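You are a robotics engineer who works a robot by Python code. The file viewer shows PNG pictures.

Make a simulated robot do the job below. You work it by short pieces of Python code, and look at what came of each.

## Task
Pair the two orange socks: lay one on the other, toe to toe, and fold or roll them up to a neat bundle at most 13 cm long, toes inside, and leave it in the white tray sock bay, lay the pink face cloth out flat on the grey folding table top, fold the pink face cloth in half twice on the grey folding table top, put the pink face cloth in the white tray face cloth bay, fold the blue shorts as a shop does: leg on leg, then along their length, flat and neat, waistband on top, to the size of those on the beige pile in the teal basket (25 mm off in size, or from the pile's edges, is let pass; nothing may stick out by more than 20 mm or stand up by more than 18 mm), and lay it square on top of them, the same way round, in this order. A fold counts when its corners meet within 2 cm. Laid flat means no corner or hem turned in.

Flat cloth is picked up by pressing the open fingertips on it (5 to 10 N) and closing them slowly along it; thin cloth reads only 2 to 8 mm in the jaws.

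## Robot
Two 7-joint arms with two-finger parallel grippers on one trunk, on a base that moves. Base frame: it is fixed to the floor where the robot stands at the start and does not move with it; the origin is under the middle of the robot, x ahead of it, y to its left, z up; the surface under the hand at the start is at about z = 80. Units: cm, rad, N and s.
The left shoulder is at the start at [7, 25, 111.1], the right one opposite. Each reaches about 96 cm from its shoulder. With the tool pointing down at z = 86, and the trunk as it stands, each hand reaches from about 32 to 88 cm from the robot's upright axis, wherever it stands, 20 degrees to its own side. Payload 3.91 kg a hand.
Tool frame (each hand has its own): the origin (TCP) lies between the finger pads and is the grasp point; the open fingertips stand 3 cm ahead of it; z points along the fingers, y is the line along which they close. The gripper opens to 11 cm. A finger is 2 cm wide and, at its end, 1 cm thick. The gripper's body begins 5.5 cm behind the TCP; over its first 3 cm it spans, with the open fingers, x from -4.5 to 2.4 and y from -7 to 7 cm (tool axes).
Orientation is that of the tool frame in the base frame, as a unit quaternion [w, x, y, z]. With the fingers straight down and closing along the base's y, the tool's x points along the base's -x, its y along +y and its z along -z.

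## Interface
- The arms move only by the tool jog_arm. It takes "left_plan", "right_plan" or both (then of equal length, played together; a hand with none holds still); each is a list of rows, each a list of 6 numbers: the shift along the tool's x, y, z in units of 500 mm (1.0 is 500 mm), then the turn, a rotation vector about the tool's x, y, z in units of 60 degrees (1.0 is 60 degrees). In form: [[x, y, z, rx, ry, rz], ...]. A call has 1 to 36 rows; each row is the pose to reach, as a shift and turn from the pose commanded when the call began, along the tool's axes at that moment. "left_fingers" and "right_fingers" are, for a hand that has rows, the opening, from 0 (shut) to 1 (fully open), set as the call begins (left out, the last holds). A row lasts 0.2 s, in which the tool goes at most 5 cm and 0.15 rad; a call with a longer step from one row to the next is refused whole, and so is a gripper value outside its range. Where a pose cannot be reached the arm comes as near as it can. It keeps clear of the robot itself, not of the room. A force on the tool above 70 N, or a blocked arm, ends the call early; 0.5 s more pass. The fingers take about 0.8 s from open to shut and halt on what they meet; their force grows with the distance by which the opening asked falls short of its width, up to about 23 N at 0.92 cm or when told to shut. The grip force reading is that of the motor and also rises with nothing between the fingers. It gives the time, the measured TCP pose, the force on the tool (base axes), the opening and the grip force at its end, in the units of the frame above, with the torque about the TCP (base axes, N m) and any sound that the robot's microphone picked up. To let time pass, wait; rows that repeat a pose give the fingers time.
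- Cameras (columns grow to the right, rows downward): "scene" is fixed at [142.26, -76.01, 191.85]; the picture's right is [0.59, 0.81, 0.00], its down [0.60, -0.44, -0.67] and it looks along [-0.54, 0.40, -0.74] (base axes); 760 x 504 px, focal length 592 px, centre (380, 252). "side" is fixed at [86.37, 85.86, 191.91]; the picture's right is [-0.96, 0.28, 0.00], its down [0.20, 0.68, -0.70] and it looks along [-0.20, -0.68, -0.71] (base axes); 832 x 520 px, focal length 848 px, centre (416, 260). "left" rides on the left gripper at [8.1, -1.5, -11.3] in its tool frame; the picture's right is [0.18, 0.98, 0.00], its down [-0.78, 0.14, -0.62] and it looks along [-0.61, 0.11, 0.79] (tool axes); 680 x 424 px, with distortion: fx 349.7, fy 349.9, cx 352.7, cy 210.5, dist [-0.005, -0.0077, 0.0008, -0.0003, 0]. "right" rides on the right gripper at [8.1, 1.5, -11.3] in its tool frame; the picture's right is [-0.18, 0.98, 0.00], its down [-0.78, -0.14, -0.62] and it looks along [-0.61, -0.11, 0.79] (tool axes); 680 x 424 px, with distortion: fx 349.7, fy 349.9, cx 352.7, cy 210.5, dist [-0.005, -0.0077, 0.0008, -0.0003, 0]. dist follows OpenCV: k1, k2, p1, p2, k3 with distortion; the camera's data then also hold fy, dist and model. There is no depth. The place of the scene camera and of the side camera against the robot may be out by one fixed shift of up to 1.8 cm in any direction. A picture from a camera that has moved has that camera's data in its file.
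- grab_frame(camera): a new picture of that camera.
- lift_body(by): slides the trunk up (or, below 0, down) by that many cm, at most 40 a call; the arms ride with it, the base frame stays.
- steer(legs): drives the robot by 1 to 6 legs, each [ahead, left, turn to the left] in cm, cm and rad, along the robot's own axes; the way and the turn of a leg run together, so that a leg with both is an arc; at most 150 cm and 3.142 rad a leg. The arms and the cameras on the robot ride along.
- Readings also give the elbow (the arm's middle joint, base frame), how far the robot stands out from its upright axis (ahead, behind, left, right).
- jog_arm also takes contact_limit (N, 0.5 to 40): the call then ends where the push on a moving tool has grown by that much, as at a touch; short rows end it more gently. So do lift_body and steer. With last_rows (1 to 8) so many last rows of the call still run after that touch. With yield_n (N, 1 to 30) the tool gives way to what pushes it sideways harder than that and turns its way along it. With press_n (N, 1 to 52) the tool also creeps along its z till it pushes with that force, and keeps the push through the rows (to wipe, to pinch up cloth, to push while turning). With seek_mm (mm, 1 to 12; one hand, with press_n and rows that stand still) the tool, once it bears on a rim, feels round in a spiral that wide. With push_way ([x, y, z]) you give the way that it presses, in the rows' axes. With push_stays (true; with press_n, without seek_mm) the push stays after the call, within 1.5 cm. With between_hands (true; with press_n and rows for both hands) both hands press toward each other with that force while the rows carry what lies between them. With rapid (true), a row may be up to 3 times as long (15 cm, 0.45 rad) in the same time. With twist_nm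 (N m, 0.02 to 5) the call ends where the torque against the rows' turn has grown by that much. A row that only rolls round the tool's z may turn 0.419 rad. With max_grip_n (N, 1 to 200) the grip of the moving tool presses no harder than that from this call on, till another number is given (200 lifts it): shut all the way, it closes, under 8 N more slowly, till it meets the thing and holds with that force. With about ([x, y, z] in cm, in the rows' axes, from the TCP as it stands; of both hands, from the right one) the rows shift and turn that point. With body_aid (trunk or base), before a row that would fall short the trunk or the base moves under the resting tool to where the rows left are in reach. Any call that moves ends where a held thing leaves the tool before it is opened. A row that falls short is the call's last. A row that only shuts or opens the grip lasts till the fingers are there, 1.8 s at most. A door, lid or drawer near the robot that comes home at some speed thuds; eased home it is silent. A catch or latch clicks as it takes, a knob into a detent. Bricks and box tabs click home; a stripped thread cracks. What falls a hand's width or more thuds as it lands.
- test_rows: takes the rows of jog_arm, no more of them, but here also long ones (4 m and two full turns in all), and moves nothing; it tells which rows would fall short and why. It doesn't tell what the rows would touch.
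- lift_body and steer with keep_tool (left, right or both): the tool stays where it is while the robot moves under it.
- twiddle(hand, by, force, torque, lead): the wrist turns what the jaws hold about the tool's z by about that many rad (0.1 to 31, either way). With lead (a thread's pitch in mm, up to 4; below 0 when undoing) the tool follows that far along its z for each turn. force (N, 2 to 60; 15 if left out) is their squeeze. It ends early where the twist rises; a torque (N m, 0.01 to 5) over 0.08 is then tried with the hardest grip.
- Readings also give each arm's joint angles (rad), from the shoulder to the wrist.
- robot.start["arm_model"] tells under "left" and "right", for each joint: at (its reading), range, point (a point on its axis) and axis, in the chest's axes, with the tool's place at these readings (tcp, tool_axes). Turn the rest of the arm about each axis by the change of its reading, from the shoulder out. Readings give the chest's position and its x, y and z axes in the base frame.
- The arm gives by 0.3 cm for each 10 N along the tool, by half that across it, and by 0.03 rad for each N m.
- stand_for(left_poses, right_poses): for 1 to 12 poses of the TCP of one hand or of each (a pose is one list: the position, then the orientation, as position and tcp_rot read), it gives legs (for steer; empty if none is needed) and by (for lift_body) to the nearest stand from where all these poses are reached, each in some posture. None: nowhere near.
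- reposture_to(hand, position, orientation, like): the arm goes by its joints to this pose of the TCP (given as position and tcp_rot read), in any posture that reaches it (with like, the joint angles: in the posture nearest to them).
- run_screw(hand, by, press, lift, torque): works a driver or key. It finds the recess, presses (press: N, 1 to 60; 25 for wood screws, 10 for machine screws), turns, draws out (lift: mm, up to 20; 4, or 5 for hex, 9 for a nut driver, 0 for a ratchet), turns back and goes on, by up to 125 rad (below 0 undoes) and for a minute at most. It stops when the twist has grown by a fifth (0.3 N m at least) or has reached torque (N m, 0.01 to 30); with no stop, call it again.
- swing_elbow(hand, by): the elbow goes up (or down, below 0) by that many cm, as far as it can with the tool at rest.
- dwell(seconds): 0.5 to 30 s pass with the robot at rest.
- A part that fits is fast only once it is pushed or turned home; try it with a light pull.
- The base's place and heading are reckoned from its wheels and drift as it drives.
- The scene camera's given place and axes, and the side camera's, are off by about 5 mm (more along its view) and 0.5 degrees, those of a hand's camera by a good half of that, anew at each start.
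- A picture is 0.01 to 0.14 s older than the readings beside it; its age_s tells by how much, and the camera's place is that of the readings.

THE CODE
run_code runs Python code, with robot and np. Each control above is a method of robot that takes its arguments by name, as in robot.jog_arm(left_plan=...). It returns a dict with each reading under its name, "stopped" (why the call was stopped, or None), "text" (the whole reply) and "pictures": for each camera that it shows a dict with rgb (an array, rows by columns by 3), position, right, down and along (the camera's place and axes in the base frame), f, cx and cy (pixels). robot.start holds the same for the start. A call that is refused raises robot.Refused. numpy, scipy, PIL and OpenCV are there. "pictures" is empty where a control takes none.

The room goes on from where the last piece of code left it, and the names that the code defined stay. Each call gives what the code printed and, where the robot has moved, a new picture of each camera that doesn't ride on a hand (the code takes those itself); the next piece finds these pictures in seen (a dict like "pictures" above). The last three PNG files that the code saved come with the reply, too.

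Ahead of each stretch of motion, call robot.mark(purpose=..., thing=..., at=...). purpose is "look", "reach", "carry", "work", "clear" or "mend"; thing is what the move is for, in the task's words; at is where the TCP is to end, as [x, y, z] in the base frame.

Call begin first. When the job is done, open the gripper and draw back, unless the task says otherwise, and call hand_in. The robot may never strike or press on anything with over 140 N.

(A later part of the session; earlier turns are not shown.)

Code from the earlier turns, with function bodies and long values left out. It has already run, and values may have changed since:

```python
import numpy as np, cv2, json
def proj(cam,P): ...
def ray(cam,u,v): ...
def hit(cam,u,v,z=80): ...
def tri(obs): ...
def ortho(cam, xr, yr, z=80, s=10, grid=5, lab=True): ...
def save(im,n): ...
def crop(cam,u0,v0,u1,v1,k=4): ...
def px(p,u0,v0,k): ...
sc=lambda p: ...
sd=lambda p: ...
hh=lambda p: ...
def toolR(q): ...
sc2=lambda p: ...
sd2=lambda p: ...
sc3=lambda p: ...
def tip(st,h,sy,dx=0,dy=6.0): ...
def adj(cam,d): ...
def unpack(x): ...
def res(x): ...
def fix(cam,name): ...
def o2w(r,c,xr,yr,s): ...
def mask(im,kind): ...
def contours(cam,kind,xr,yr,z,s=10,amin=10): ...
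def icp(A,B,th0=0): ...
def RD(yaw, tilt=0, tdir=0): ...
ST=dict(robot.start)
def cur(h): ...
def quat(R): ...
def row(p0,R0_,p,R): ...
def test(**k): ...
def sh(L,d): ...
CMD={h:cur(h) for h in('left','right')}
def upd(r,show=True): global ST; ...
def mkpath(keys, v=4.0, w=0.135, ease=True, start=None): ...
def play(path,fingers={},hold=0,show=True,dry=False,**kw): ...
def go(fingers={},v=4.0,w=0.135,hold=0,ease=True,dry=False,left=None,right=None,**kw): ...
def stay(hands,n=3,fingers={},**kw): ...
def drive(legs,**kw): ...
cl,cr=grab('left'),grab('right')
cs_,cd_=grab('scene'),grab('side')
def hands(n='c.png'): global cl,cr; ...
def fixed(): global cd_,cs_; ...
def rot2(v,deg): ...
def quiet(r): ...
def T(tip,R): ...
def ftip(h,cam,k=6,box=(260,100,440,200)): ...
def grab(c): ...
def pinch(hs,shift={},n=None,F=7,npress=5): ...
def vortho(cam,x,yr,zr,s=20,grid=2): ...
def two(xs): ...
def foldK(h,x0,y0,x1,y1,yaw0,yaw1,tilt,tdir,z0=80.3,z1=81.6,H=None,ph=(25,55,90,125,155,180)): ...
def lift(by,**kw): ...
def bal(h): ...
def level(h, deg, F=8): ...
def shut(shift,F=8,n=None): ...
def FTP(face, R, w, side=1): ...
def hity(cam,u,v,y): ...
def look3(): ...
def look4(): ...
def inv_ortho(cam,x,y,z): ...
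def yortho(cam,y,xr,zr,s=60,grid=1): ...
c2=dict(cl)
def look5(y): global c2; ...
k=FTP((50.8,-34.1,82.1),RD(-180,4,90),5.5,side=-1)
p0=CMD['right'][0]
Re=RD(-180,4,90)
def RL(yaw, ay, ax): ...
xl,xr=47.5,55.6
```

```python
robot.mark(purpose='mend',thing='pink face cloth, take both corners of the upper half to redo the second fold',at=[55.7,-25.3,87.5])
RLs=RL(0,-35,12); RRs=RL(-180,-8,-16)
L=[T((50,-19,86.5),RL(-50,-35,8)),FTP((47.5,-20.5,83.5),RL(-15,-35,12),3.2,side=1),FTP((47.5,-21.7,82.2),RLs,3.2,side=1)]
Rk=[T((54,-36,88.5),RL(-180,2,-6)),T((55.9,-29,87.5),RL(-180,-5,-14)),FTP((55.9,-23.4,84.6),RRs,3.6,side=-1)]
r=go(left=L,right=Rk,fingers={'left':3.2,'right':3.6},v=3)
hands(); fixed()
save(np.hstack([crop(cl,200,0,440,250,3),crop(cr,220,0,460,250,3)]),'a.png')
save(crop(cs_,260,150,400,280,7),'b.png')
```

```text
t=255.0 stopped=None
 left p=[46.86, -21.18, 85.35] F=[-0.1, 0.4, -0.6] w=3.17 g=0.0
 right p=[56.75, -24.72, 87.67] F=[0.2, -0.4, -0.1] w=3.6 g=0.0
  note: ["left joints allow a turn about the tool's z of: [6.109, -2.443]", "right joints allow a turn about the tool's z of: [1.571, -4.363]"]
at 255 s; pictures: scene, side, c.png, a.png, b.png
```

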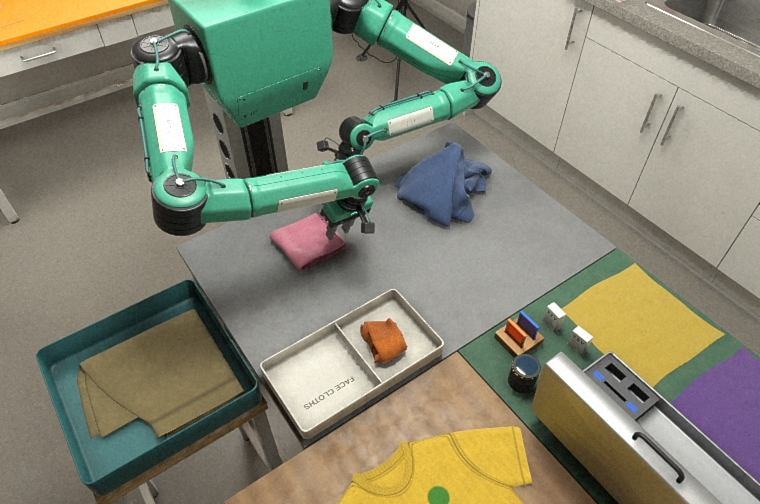

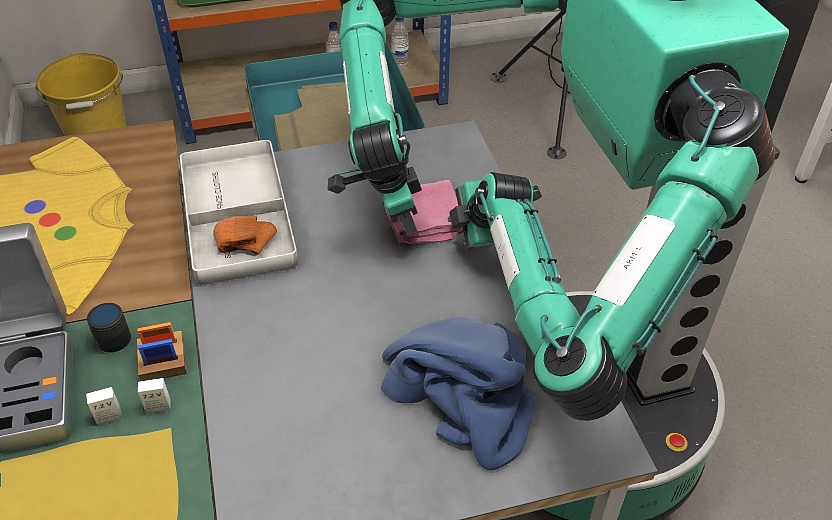

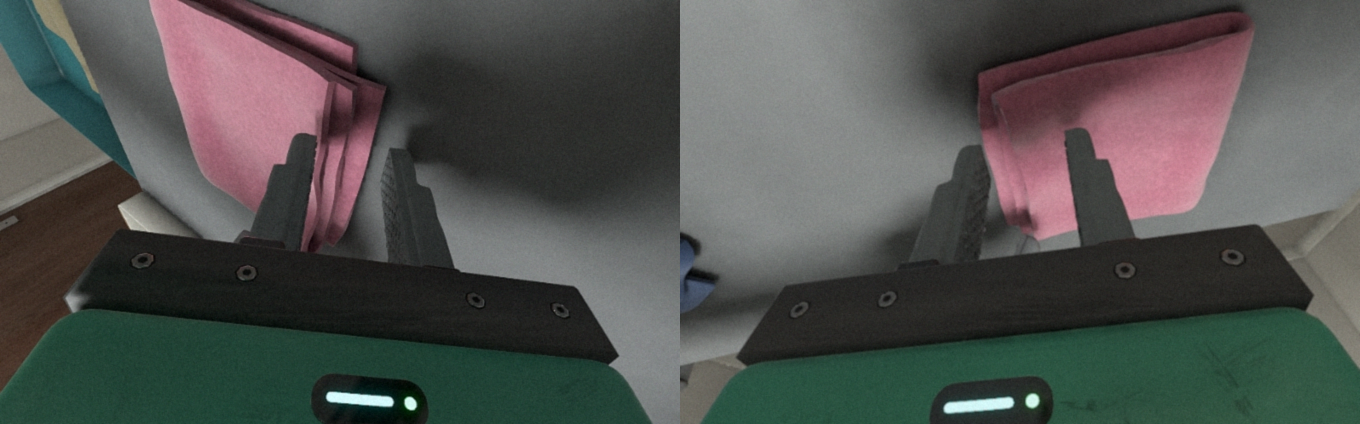

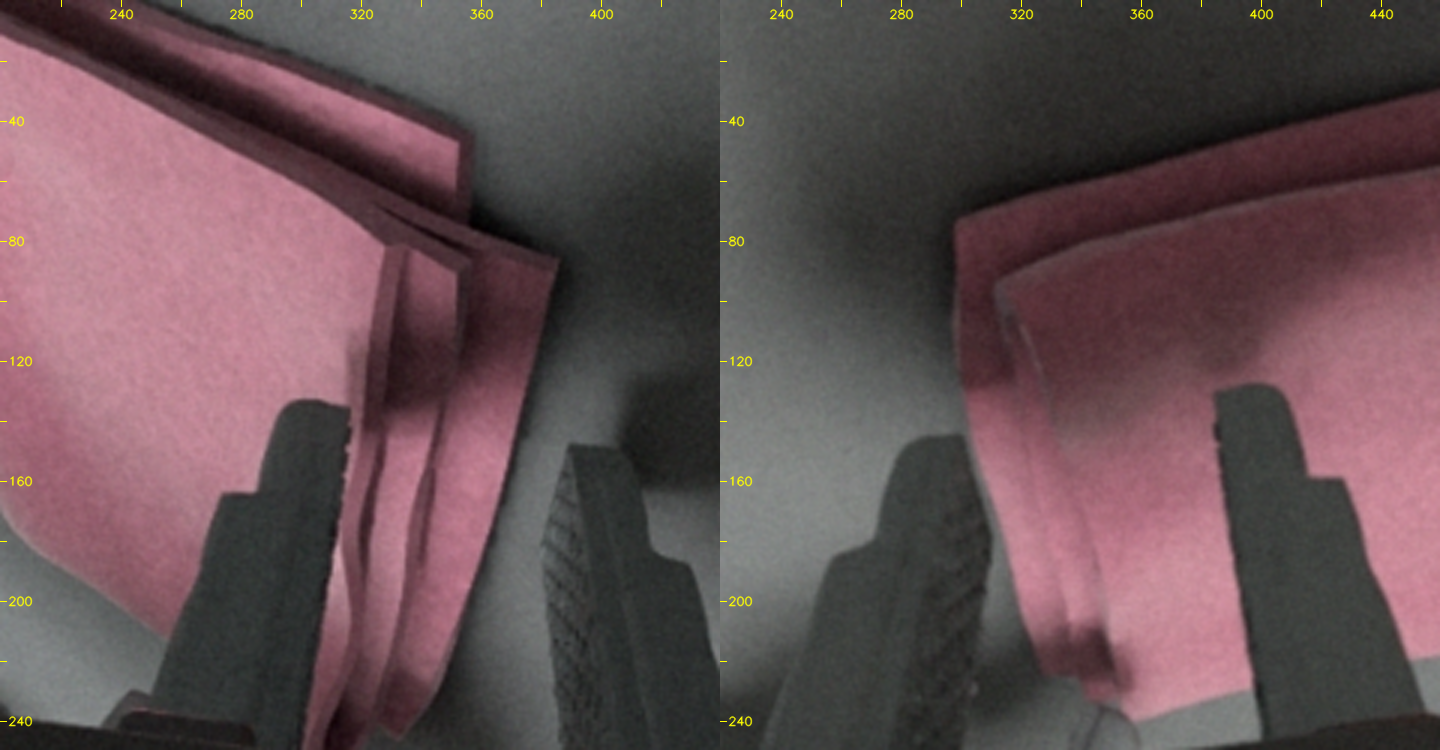

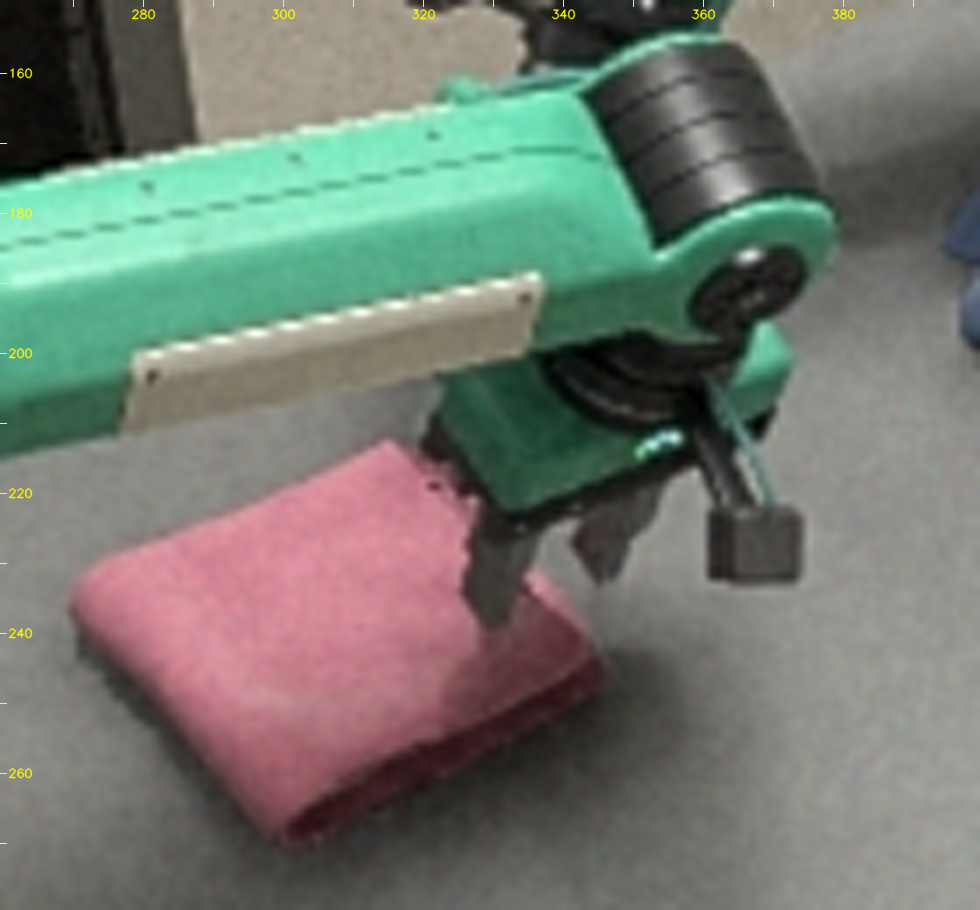

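```python
for n,a,b,c in [('L1',(142,54),(355,44),None),('L2',(162,40),(385,86),(327,224)),('L3',(157,68),(355,88),(342,232)),('L4',(149,86),(332,82),(358,240))]:
    print(n,tri([(c2,*a),(cl,*b)]), tri([(cl,*b),(cr,*c)]) if c else '')
print('upper tube',tri([(c2,366,155),(cr,313,96)]),'lower tube',tri([(c2,370,126),(cr,298,74)]))
for x in (47.5,):
    save(vortho(cl,44.5,(-30,-19),(79,85),s=90,grid=1),'a.png')
```

```text
L1 (array([ 43.3864672 , -25.09269884,  80.24907174]), [0.12, 0.12]) 
L2 (array([ 44.60020469, -23.14344527,  80.32581844]), [0.11, 0.11]) (array([ 44.67345093, -22.77648156,  80.46751011]), [0.38, 0.38])
L3 (array([ 44.58554098, -23.9587835 ,  81.54528264]), [0.12, 0.12]) (array([ 44.71263505, -23.744326  ,  81.55844113]), [0.29, 0.29])
L4 (array([ 44.31200624, -24.66783795,  82.33226864]), [0.12, 0.12]) (array([ 44.4207662 , -24.65229409,  82.34066192]), [0.11, 0.11])
upper tube (array([ 57.60902075, -24.43719211,  82.48918544]), [0.28, 0.28]) lower tube (array([ 57.59379061, -23.9747267 ,  80.48987518]), [0.37, 0.37])
at 255 s; pictures: a.png
```

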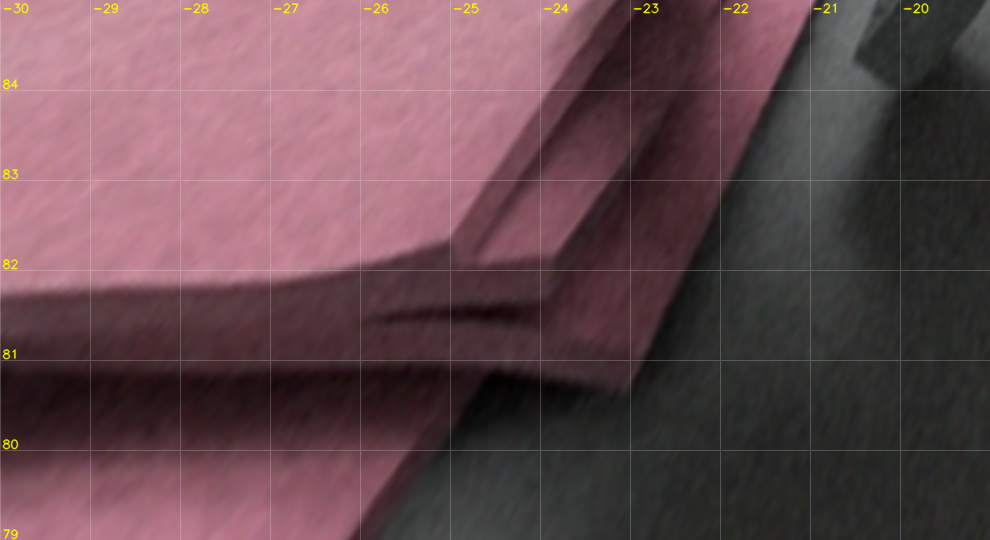

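```python
r=go(right=[FTP((55.9,-23.5,82.3),RL(-180,-5,-16),3.6,side=-1)],v=0.8)
p0,R_=CMD['right']; n=11
path=[(p0+np.array([0,-1.2,0.15])*min(1,(i+1.5)/n),R_) for i in range(n)]
r=play({'right':path},fingers={'right':0},max_grip_n=7)
hands(); fixed()
save(np.hstack([crop(cl,200,0,440,250,3),crop(cr,220,0,460,250,3)]),'a.png')
save(crop(cd_,370,170,480,260,9),'d.png')
```

```text
t=256.6 stopped=None
 left p=[46.85, -21.18, 85.36] F=[-0.2, 0.5, -0.6] w=3.17 g=0.1
 right p=[56.8, -24.99, 85.3] F=[0.5, -0.3, -0.3] w=3.6 g=0.0
  note: ["right joints allow a turn about the tool's z of: [1.571, -4.363]"]
t=259.4 stopped=None
 left p=[46.85, -21.19, 85.36] F=[-0.3, 0.4, -0.9] w=3.17 g=0.0
 right p=[56.83, -26.18, 85.44] F=[0.2, -0.1, 0.8] w=0.38 g=19.8
  note: ["right joints allow a turn about the tool's z of: [1.571, -4.363]"]
at 260 s; pictures: scene, side, c.png, a.png, d.png
```

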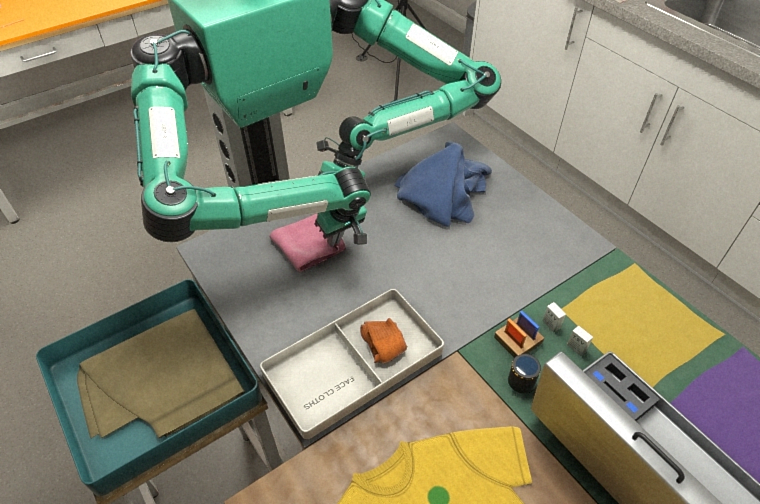

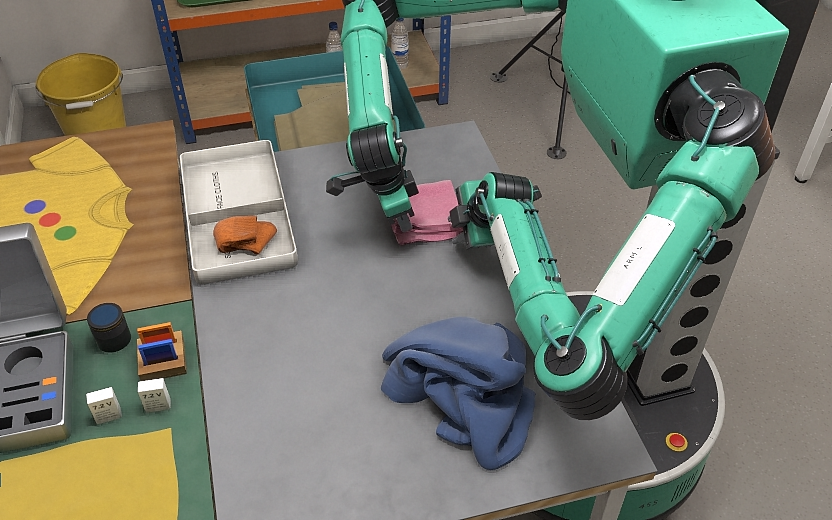

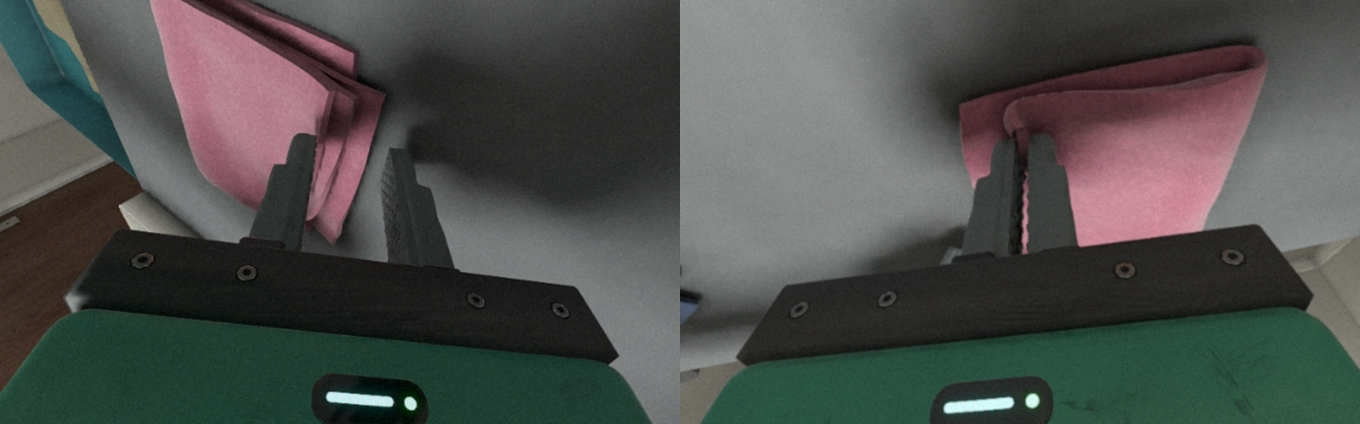

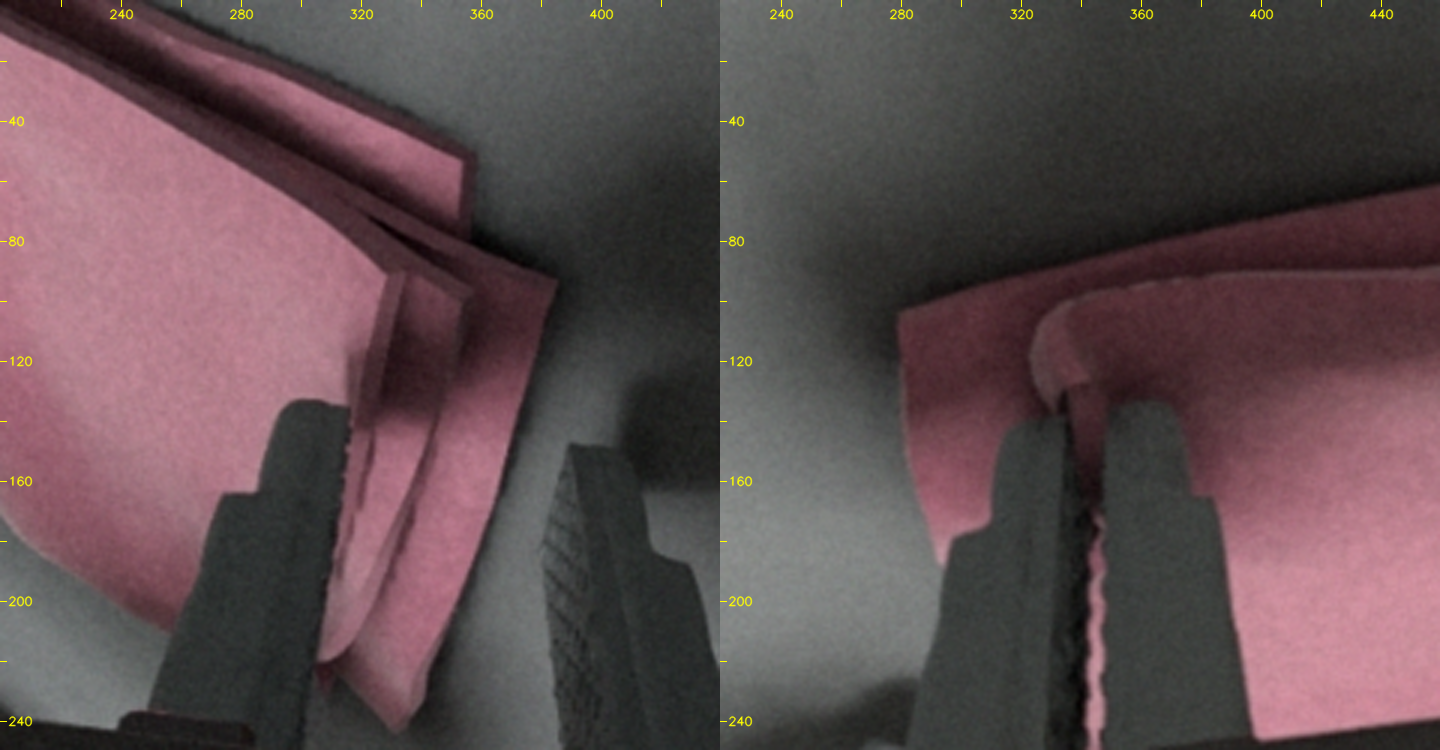

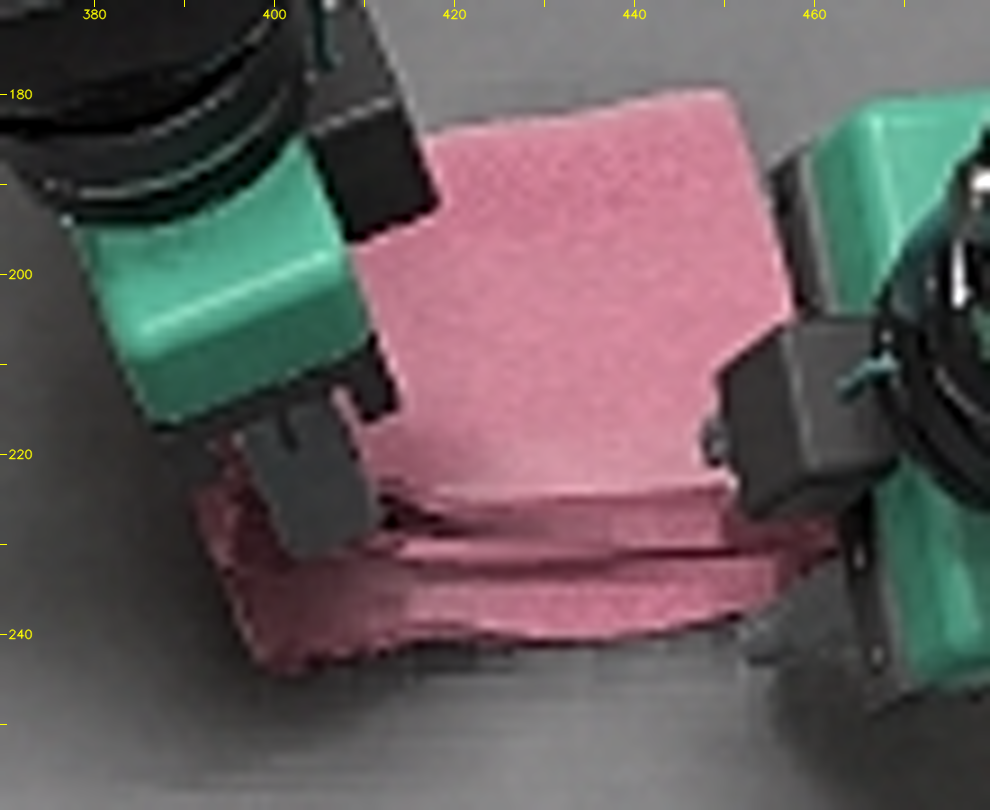

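```python
pr=CMD['right'][0]+3*CMD['right'][1][:,2]; print(pr)
r=go(right=[T(pr+np.array([-0.3,-0.7,4.2]),RL(-180,-5,-16))],v=1.3)
hands(); fixed()
save(np.hstack([crop(cl,200,0,440,250,3),crop(cr,220,0,460,250,3)]),'a.png')
save(crop(cd_,370,170,480,260,9),'d.png')
```

```text
[ 55.92116202 -26.49354327  82.60084659]
t=261.0 stopped=None
 left p=[46.86, -21.19, 85.36] F=[0.0, 0.5, -0.6] w=3.17 g=0.2
 right p=[56.5, -26.87, 89.64] F=[0.0, 0.0, -0.3] w=0.42 g=8.2
  note: ["right joints allow a turn about the tool's z of: [1.571, -4.363]"]
at 261 s; pictures: scene, side, c.png, a.png, d.png
```

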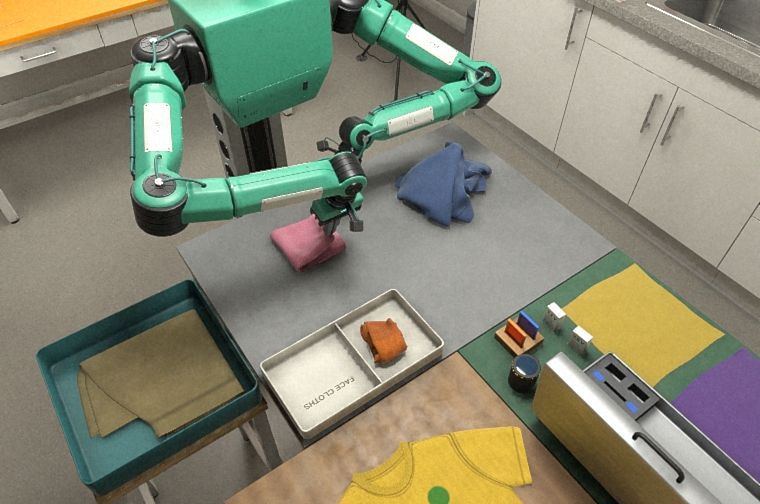

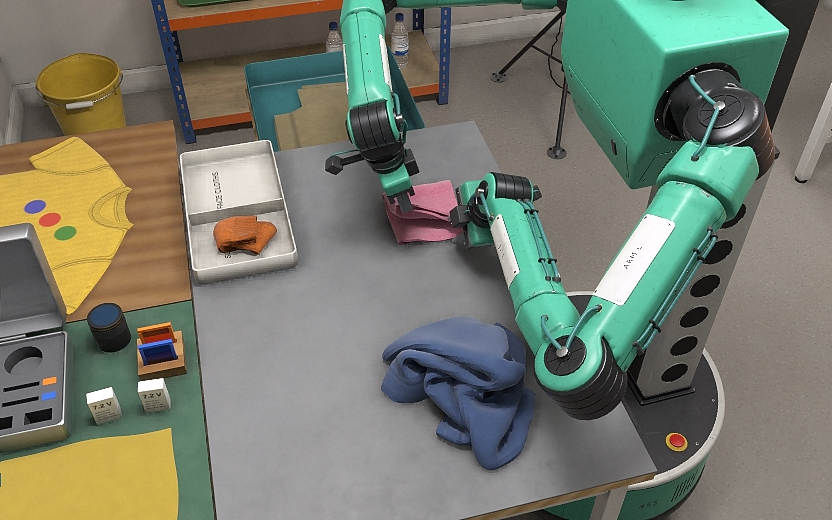

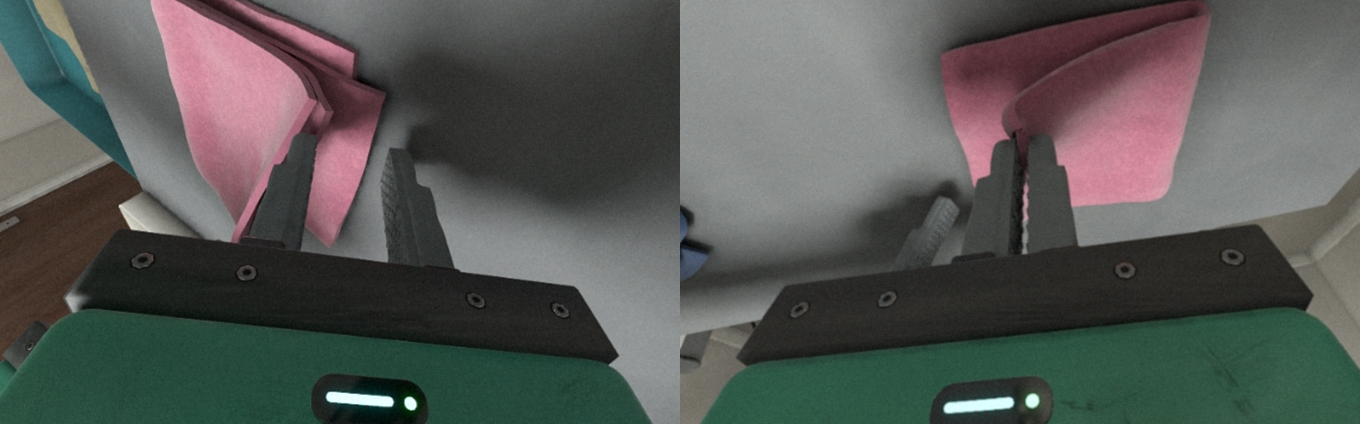

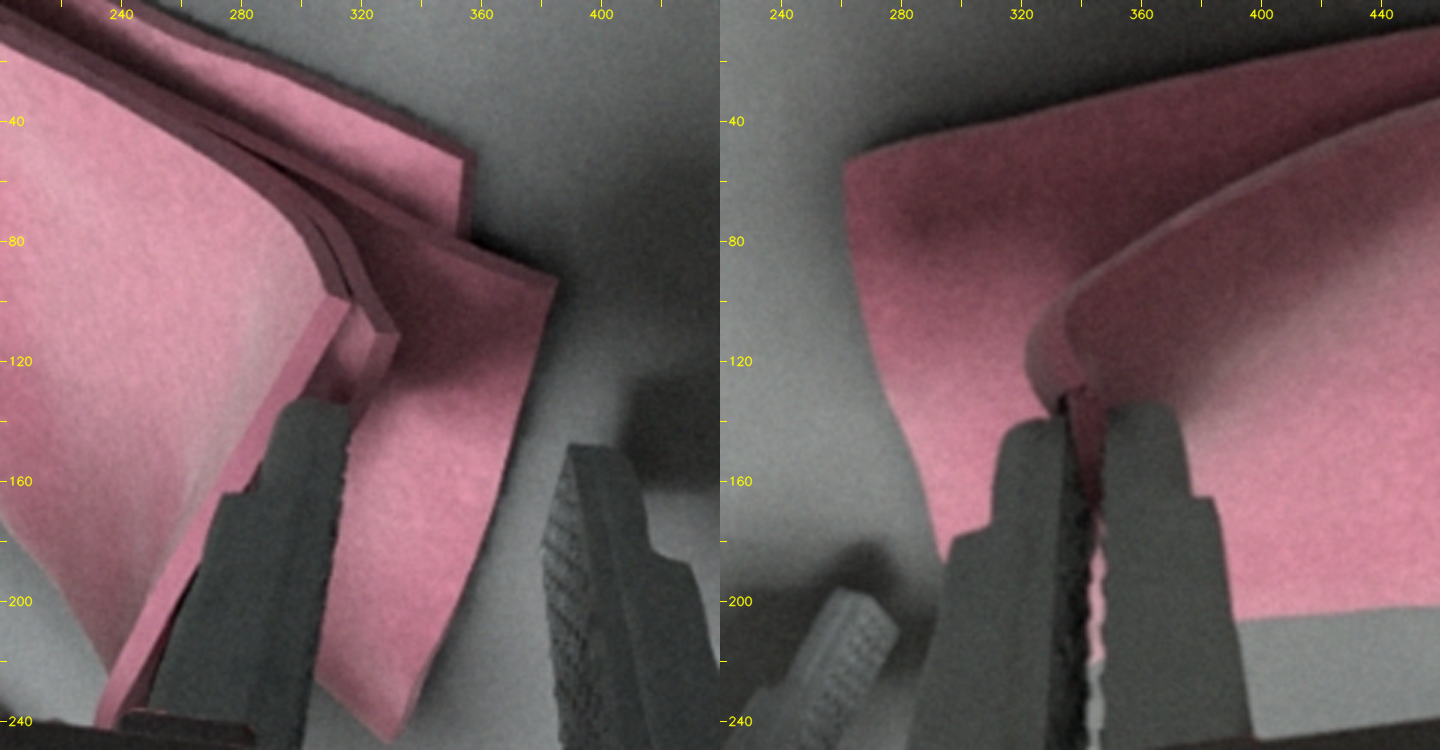

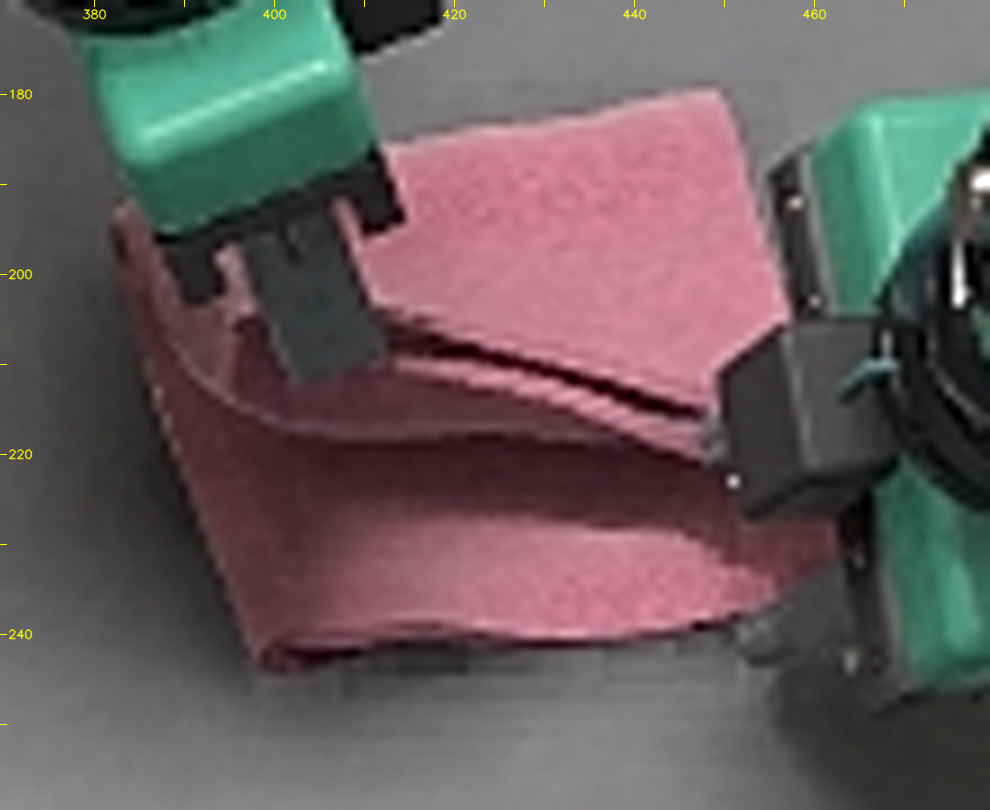

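```python
def hitx(cam,u,v,x):
    a=hit(cam,u,v,80); c=np.array(cam['position']); d=a-c; return c+d*(x-c[0])/d[0]
for x in (44.6,45.0,45.4): print(x,'L3',hitx(cl,331,111,x).round(2),'L4',hitx(cl,314,99,x).round(2),'bend',hitx(cl,300,62,x).round(2))
# hem points: intersect side-camera rays with the plane through the left camera and the hem's image line
def online(cam,a,b,cam2,u,v):
    c=np.array(cam['position']); n=np.cross(hit(cam,*a,80)-c,hit(cam,*b,80)-c); c2_=np.array(cam2['position']); d=hit(cam2,u,v,80)-c2_
    return c2_+d*(n@(c-c2_))/(n@d)
print('L4 hem',online(cl,(314,99),(234,236),cd_,446,214).round(2),online(cl,(314,99),(234,236),cd_,430,209).round(2))
print('L3 hem',online(cl,(331,111),(317,140),cd_,447,220).round(2))
print(cl['position'])
```

```text
44.6 L3 [ 44.6  -23.57  83.91] L4 [ 44.6  -24.62  83.73] bend [ 44.6  -27.2   81.73]
45.0 L3 [ 45.   -23.94  83.4 ] L4 [ 45.   -25.05  83.21] bend [ 45.   -27.76  81.11]
45.4 L3 [ 45.4  -24.32  82.88] L4 [ 45.4  -25.48  82.68] bend [ 45.4  -28.33  80.48]
L4 hem [ 48.24 -26.33  83.93] [ 51.11 -27.22  85.12]
L3 hem [ 48.41 -25.13  83.51]
[ 36.84875207 -16.26405776  93.84979409]
at 261 s; pictures: none, as the robot has not moved
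```

```python
RLs=RL(-8,-35,12)
r=go(left=[FTP((47.3,-22.6,83.4),RLs,3.2,side=1),FTP((47.2,-24.2,82.9),RLs,3.2,side=1),FTP((47.2,-25.65,81.55),RLs,3.2,side=1)],v=1.2)
hands('a.png')
p0,R_=CMD['left']; n=9
path=[(p0+np.array([0,-0.3,-0.15])*min(1,(i+1.5)/n),R_) for i in range(n)]
r=play({'left':path},fingers={'left':0},max_grip_n=7)
hands(); fixed()
save(crop(cd_,370,170,480,260,9),'d.png')
```

```text
t=262.7 stopped=None
 left p=[46.34, -25.15, 84.65] F=[-0.4, 0.9, 0.2] w=3.17 g=0.0
 right p=[56.5, -26.88, 89.61] F=[0.1, 0.2, -0.4] w=0.42 g=8.6
  note: ["left joints allow a turn about the tool's z of: [6.283, -2.443]"]
t=266.2 stopped=None
 left p=[46.34, -25.41, 84.53] F=[-0.2, 0.7, -0.1] w=0.65 g=7.6
 right p=[56.5, -26.88, 89.62] F=[0.0, 0.1, -0.3] w=0.42 g=8.1
  note: ["left joints allow a turn about the tool's z of: [6.283, -2.443]"]
at 266 s; pictures: scene, side, a.png, c.png, d.png
```

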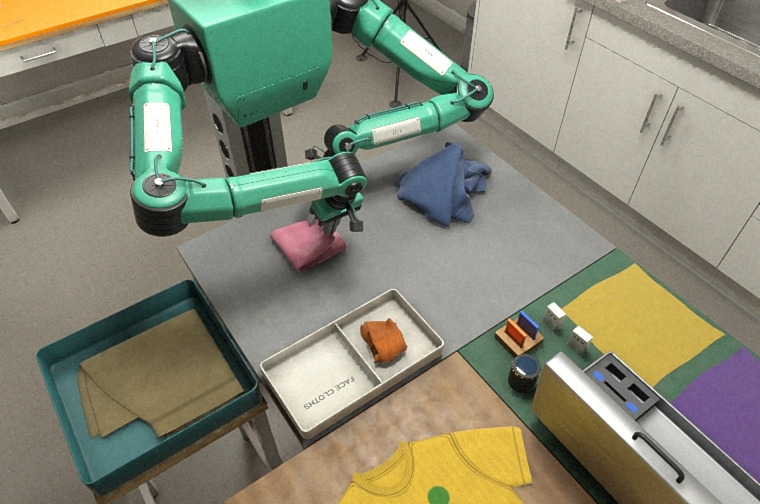

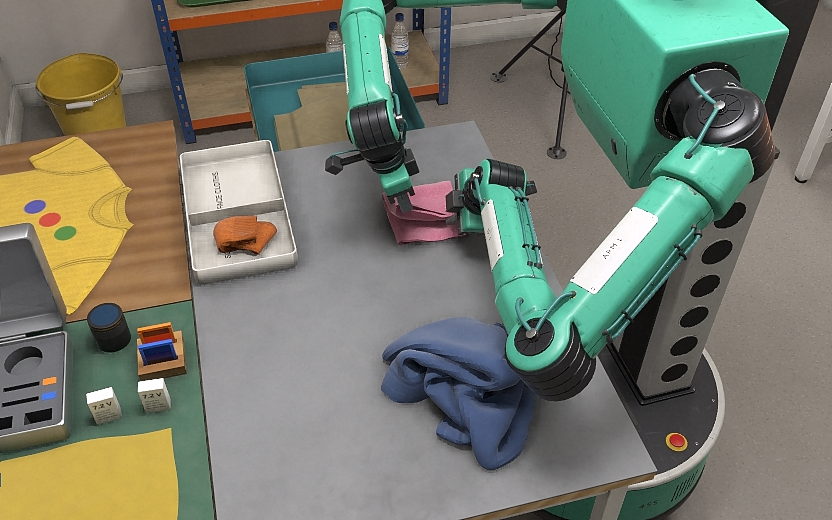

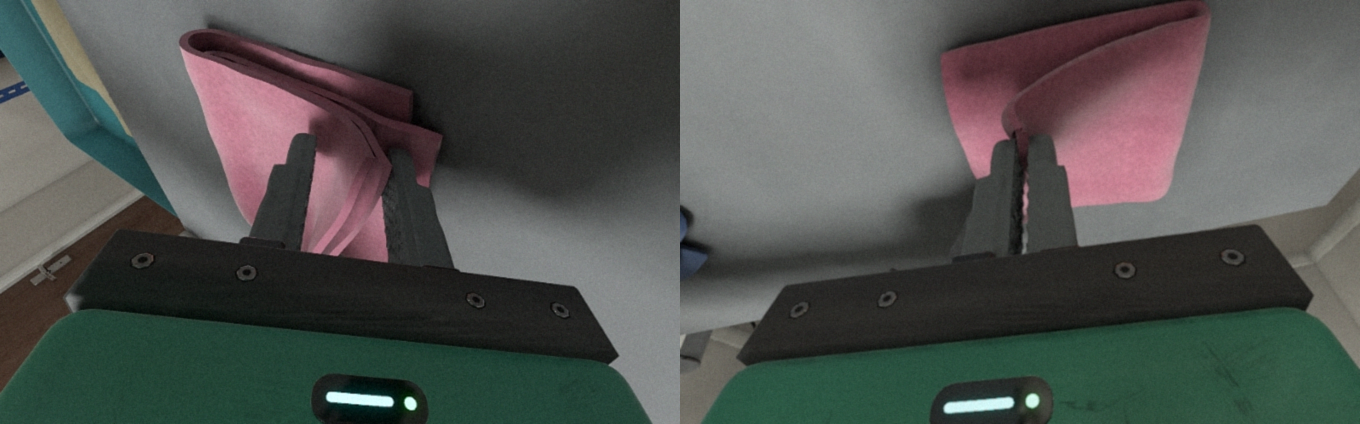

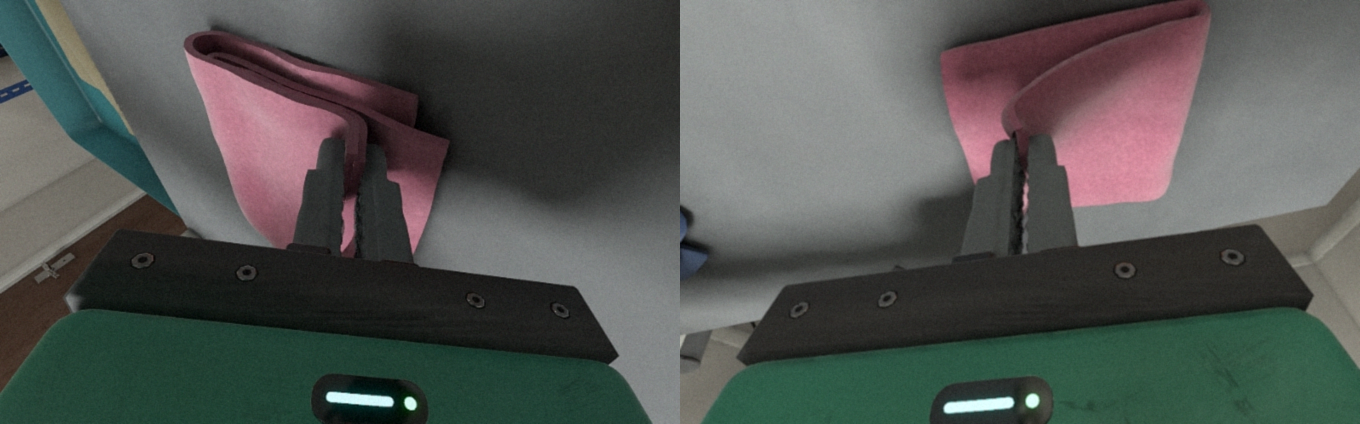

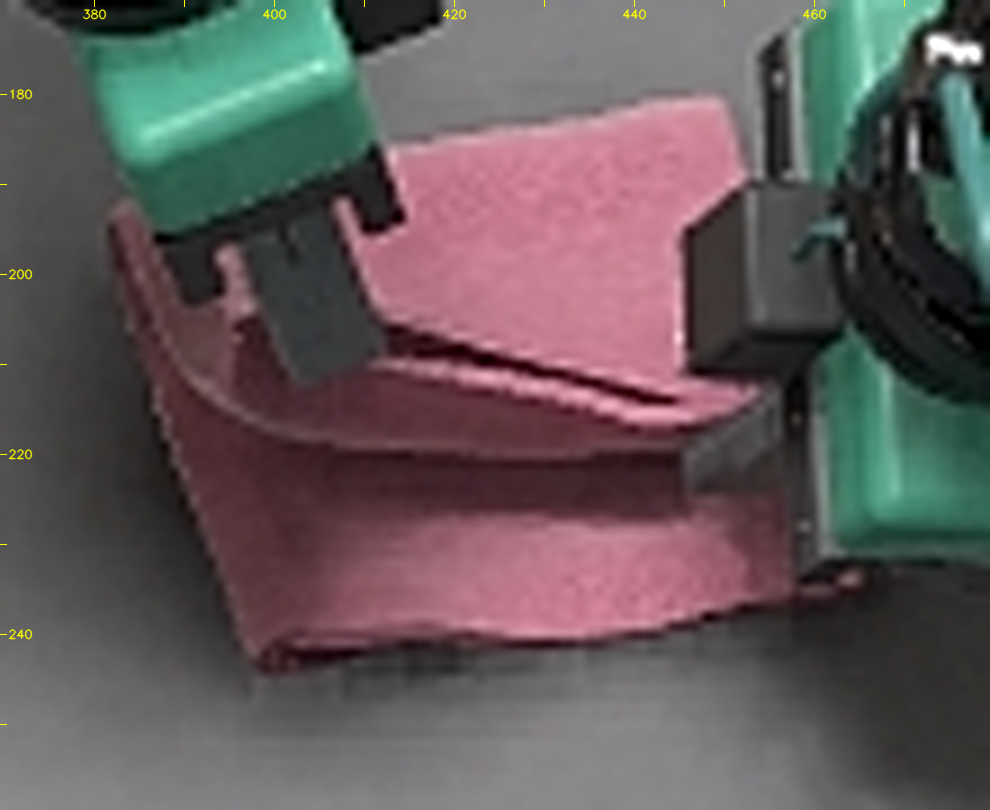

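```python
robot.mark(purpose='mend',thing='pink face cloth, open the second fold',at=[46,-49.5,86.5])
L=[T((46.5,-28.3,86),RL(-4,-30,12)),T((46.3,-31.5,89.6),RL(0,-25,12)),T((46.3,-37,91.3),RL(0,-20,12)),T((46.3,-44.5,88.8),RL(0,-15,12)),T((46.3,-48.6,85),RL(0,-12,12)),T((46.3,-50.3,83.3),RL(0,-12,12))]
Rk=[T((55.7,-28.0,87.8),RL(-180,-5,-16)),T((55.8,-31.0,90.3),RL(-180,-3,-16)),T((55.8,-37,92),RL(-180,3,-16)),T((55.8,-44.6,89.3),RL(-180,10,-16)),T((55.8,-48.6,85.3),RL(-180,15,-16)),T((55.8,-50.0,83.5),RL(-180,15,-16))]
t=test(left=L,right=Rk)
if 'every row' in t['text']:
    r=go(left=L,right=Rk,v=2.2,max_grip_n=15)
    hands(); fixed()
    save(np.hstack([ortho(cs_,(40,62),(-54,-20),z=80.5,s=20,grid=2),ortho(cd_,(40,62),(-54,-20),z=80.5,s=20,grid=2)]),'b.png')
```

```text
every row is in reach
t=270.6 stopped=None
 left p=[45.6, -49.59, 86.03] F=[1.3, 0.1, -0.6] w=0.6 g=12.2
 right p=[56.67, -50.74, 86.32] F=[-1.5, 0.1, 0.5] w=0.3 g=13.6
  note: ["left joints allow a turn about the tool's z of: [5.061, -1.222]", "right joints allow a turn about the tool's z of: [2.269, -3.665]"]
at 271 s; pictures: scene, side, c.png, b.png
```

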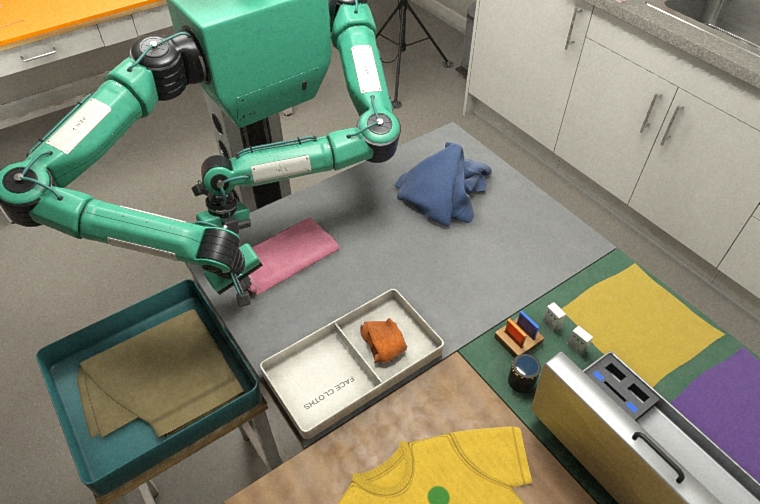

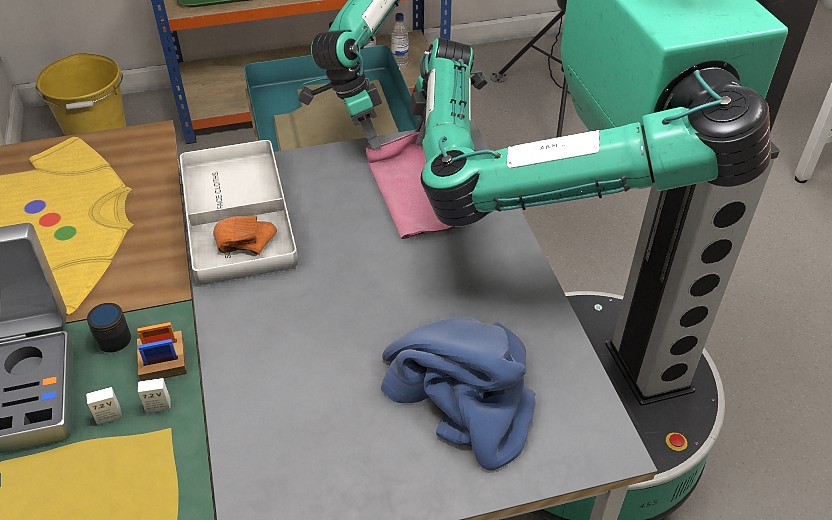

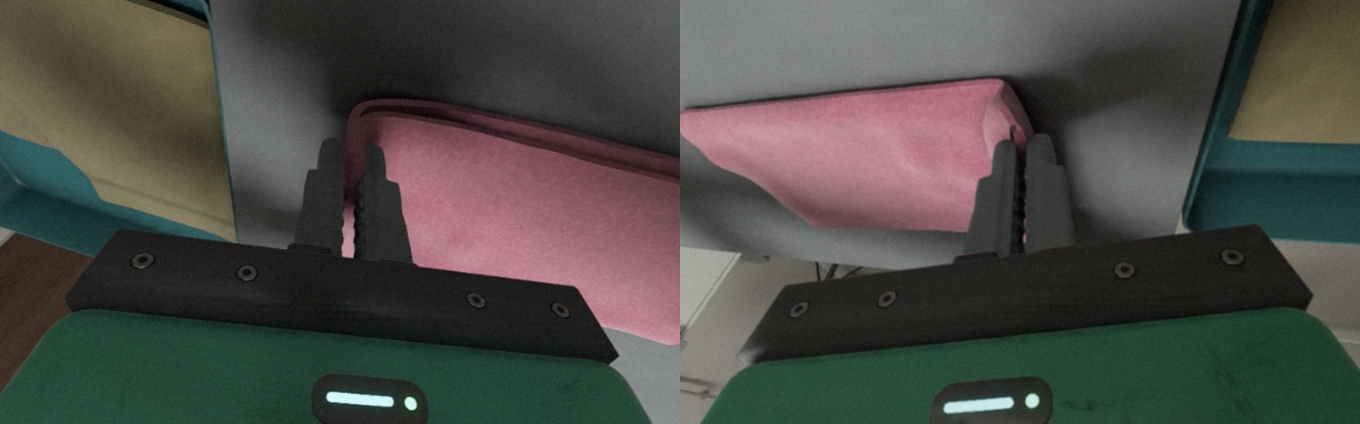

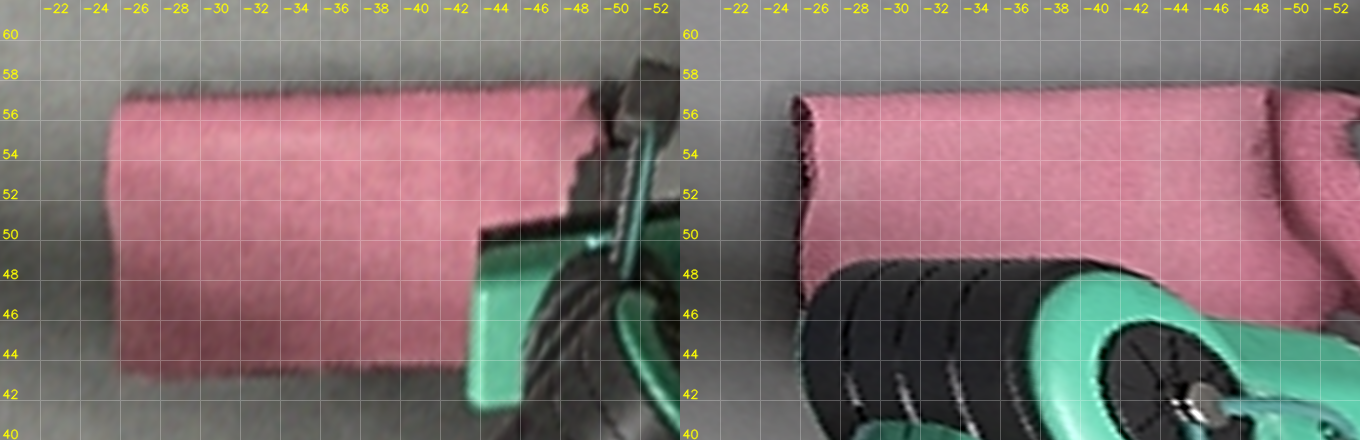

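```python
robot.mark(purpose='work',thing='pink face cloth, second fold',at=[45.5,-26.7,87.5])
L=[T((46.35,-48,86.5),RL(0,-12,12)),T((46.3,-44.5,90.6),RL(0,-15,12)),T((46.3,-39.3,92.2),RL(0,-22,12)),T((46.2,-34,90.8),RL(0,-30,12)),T((46.15,-30.3,87.8),RL(0,-36,12)),T((46.1,-28.5,85.0),RL(0,-40,12))]
Rk=[T((55.6,-48,86.9),RL(-180,15,-16)),T((55.55,-44.4,91.1),RL(-180,8,-16)),T((55.5,-39.0,92.8),RL(-180,0,-16)),T((55.45,-33.5,91.3),RL(-180,-8,-16)),T((55.4,-29.7,88.2),RL(-180,-14,-16)),T((55.35,-27.9,85.4),RL(-180,-18,-16))]
t=test(left=L,right=Rk)
if 'every row' in t['text']:
    r=go(left=L,right=Rk,v=2.2)
    hands(); fixed()
    save(np.hstack([vortho(cl,43.9,(-43,-22),(79,88),s=40,grid=1)]),'a.png')
    save(np.hstack([vortho(cr,57.2,(-43,-22),(79,88),s=40,grid=1)]),'b.png')
```

```text
every row is in reach
t=275.0 stopped=None
 left p=[45.57, -26.58, 87.07] F=[-0.4, 0.5, -0.8] w=0.6 g=12.7
 right p=[56.28, -27.03, 88.12] F=[0.0, -0.1, -0.3] w=0.3 g=13.4
  note: ["left joints allow a turn about the tool's z of: [6.283, -2.269]", "right joints allow a turn about the tool's z of: [1.571, -4.363]"]
at 275 s; pictures: scene, side, c.png, a.png, b.png
```

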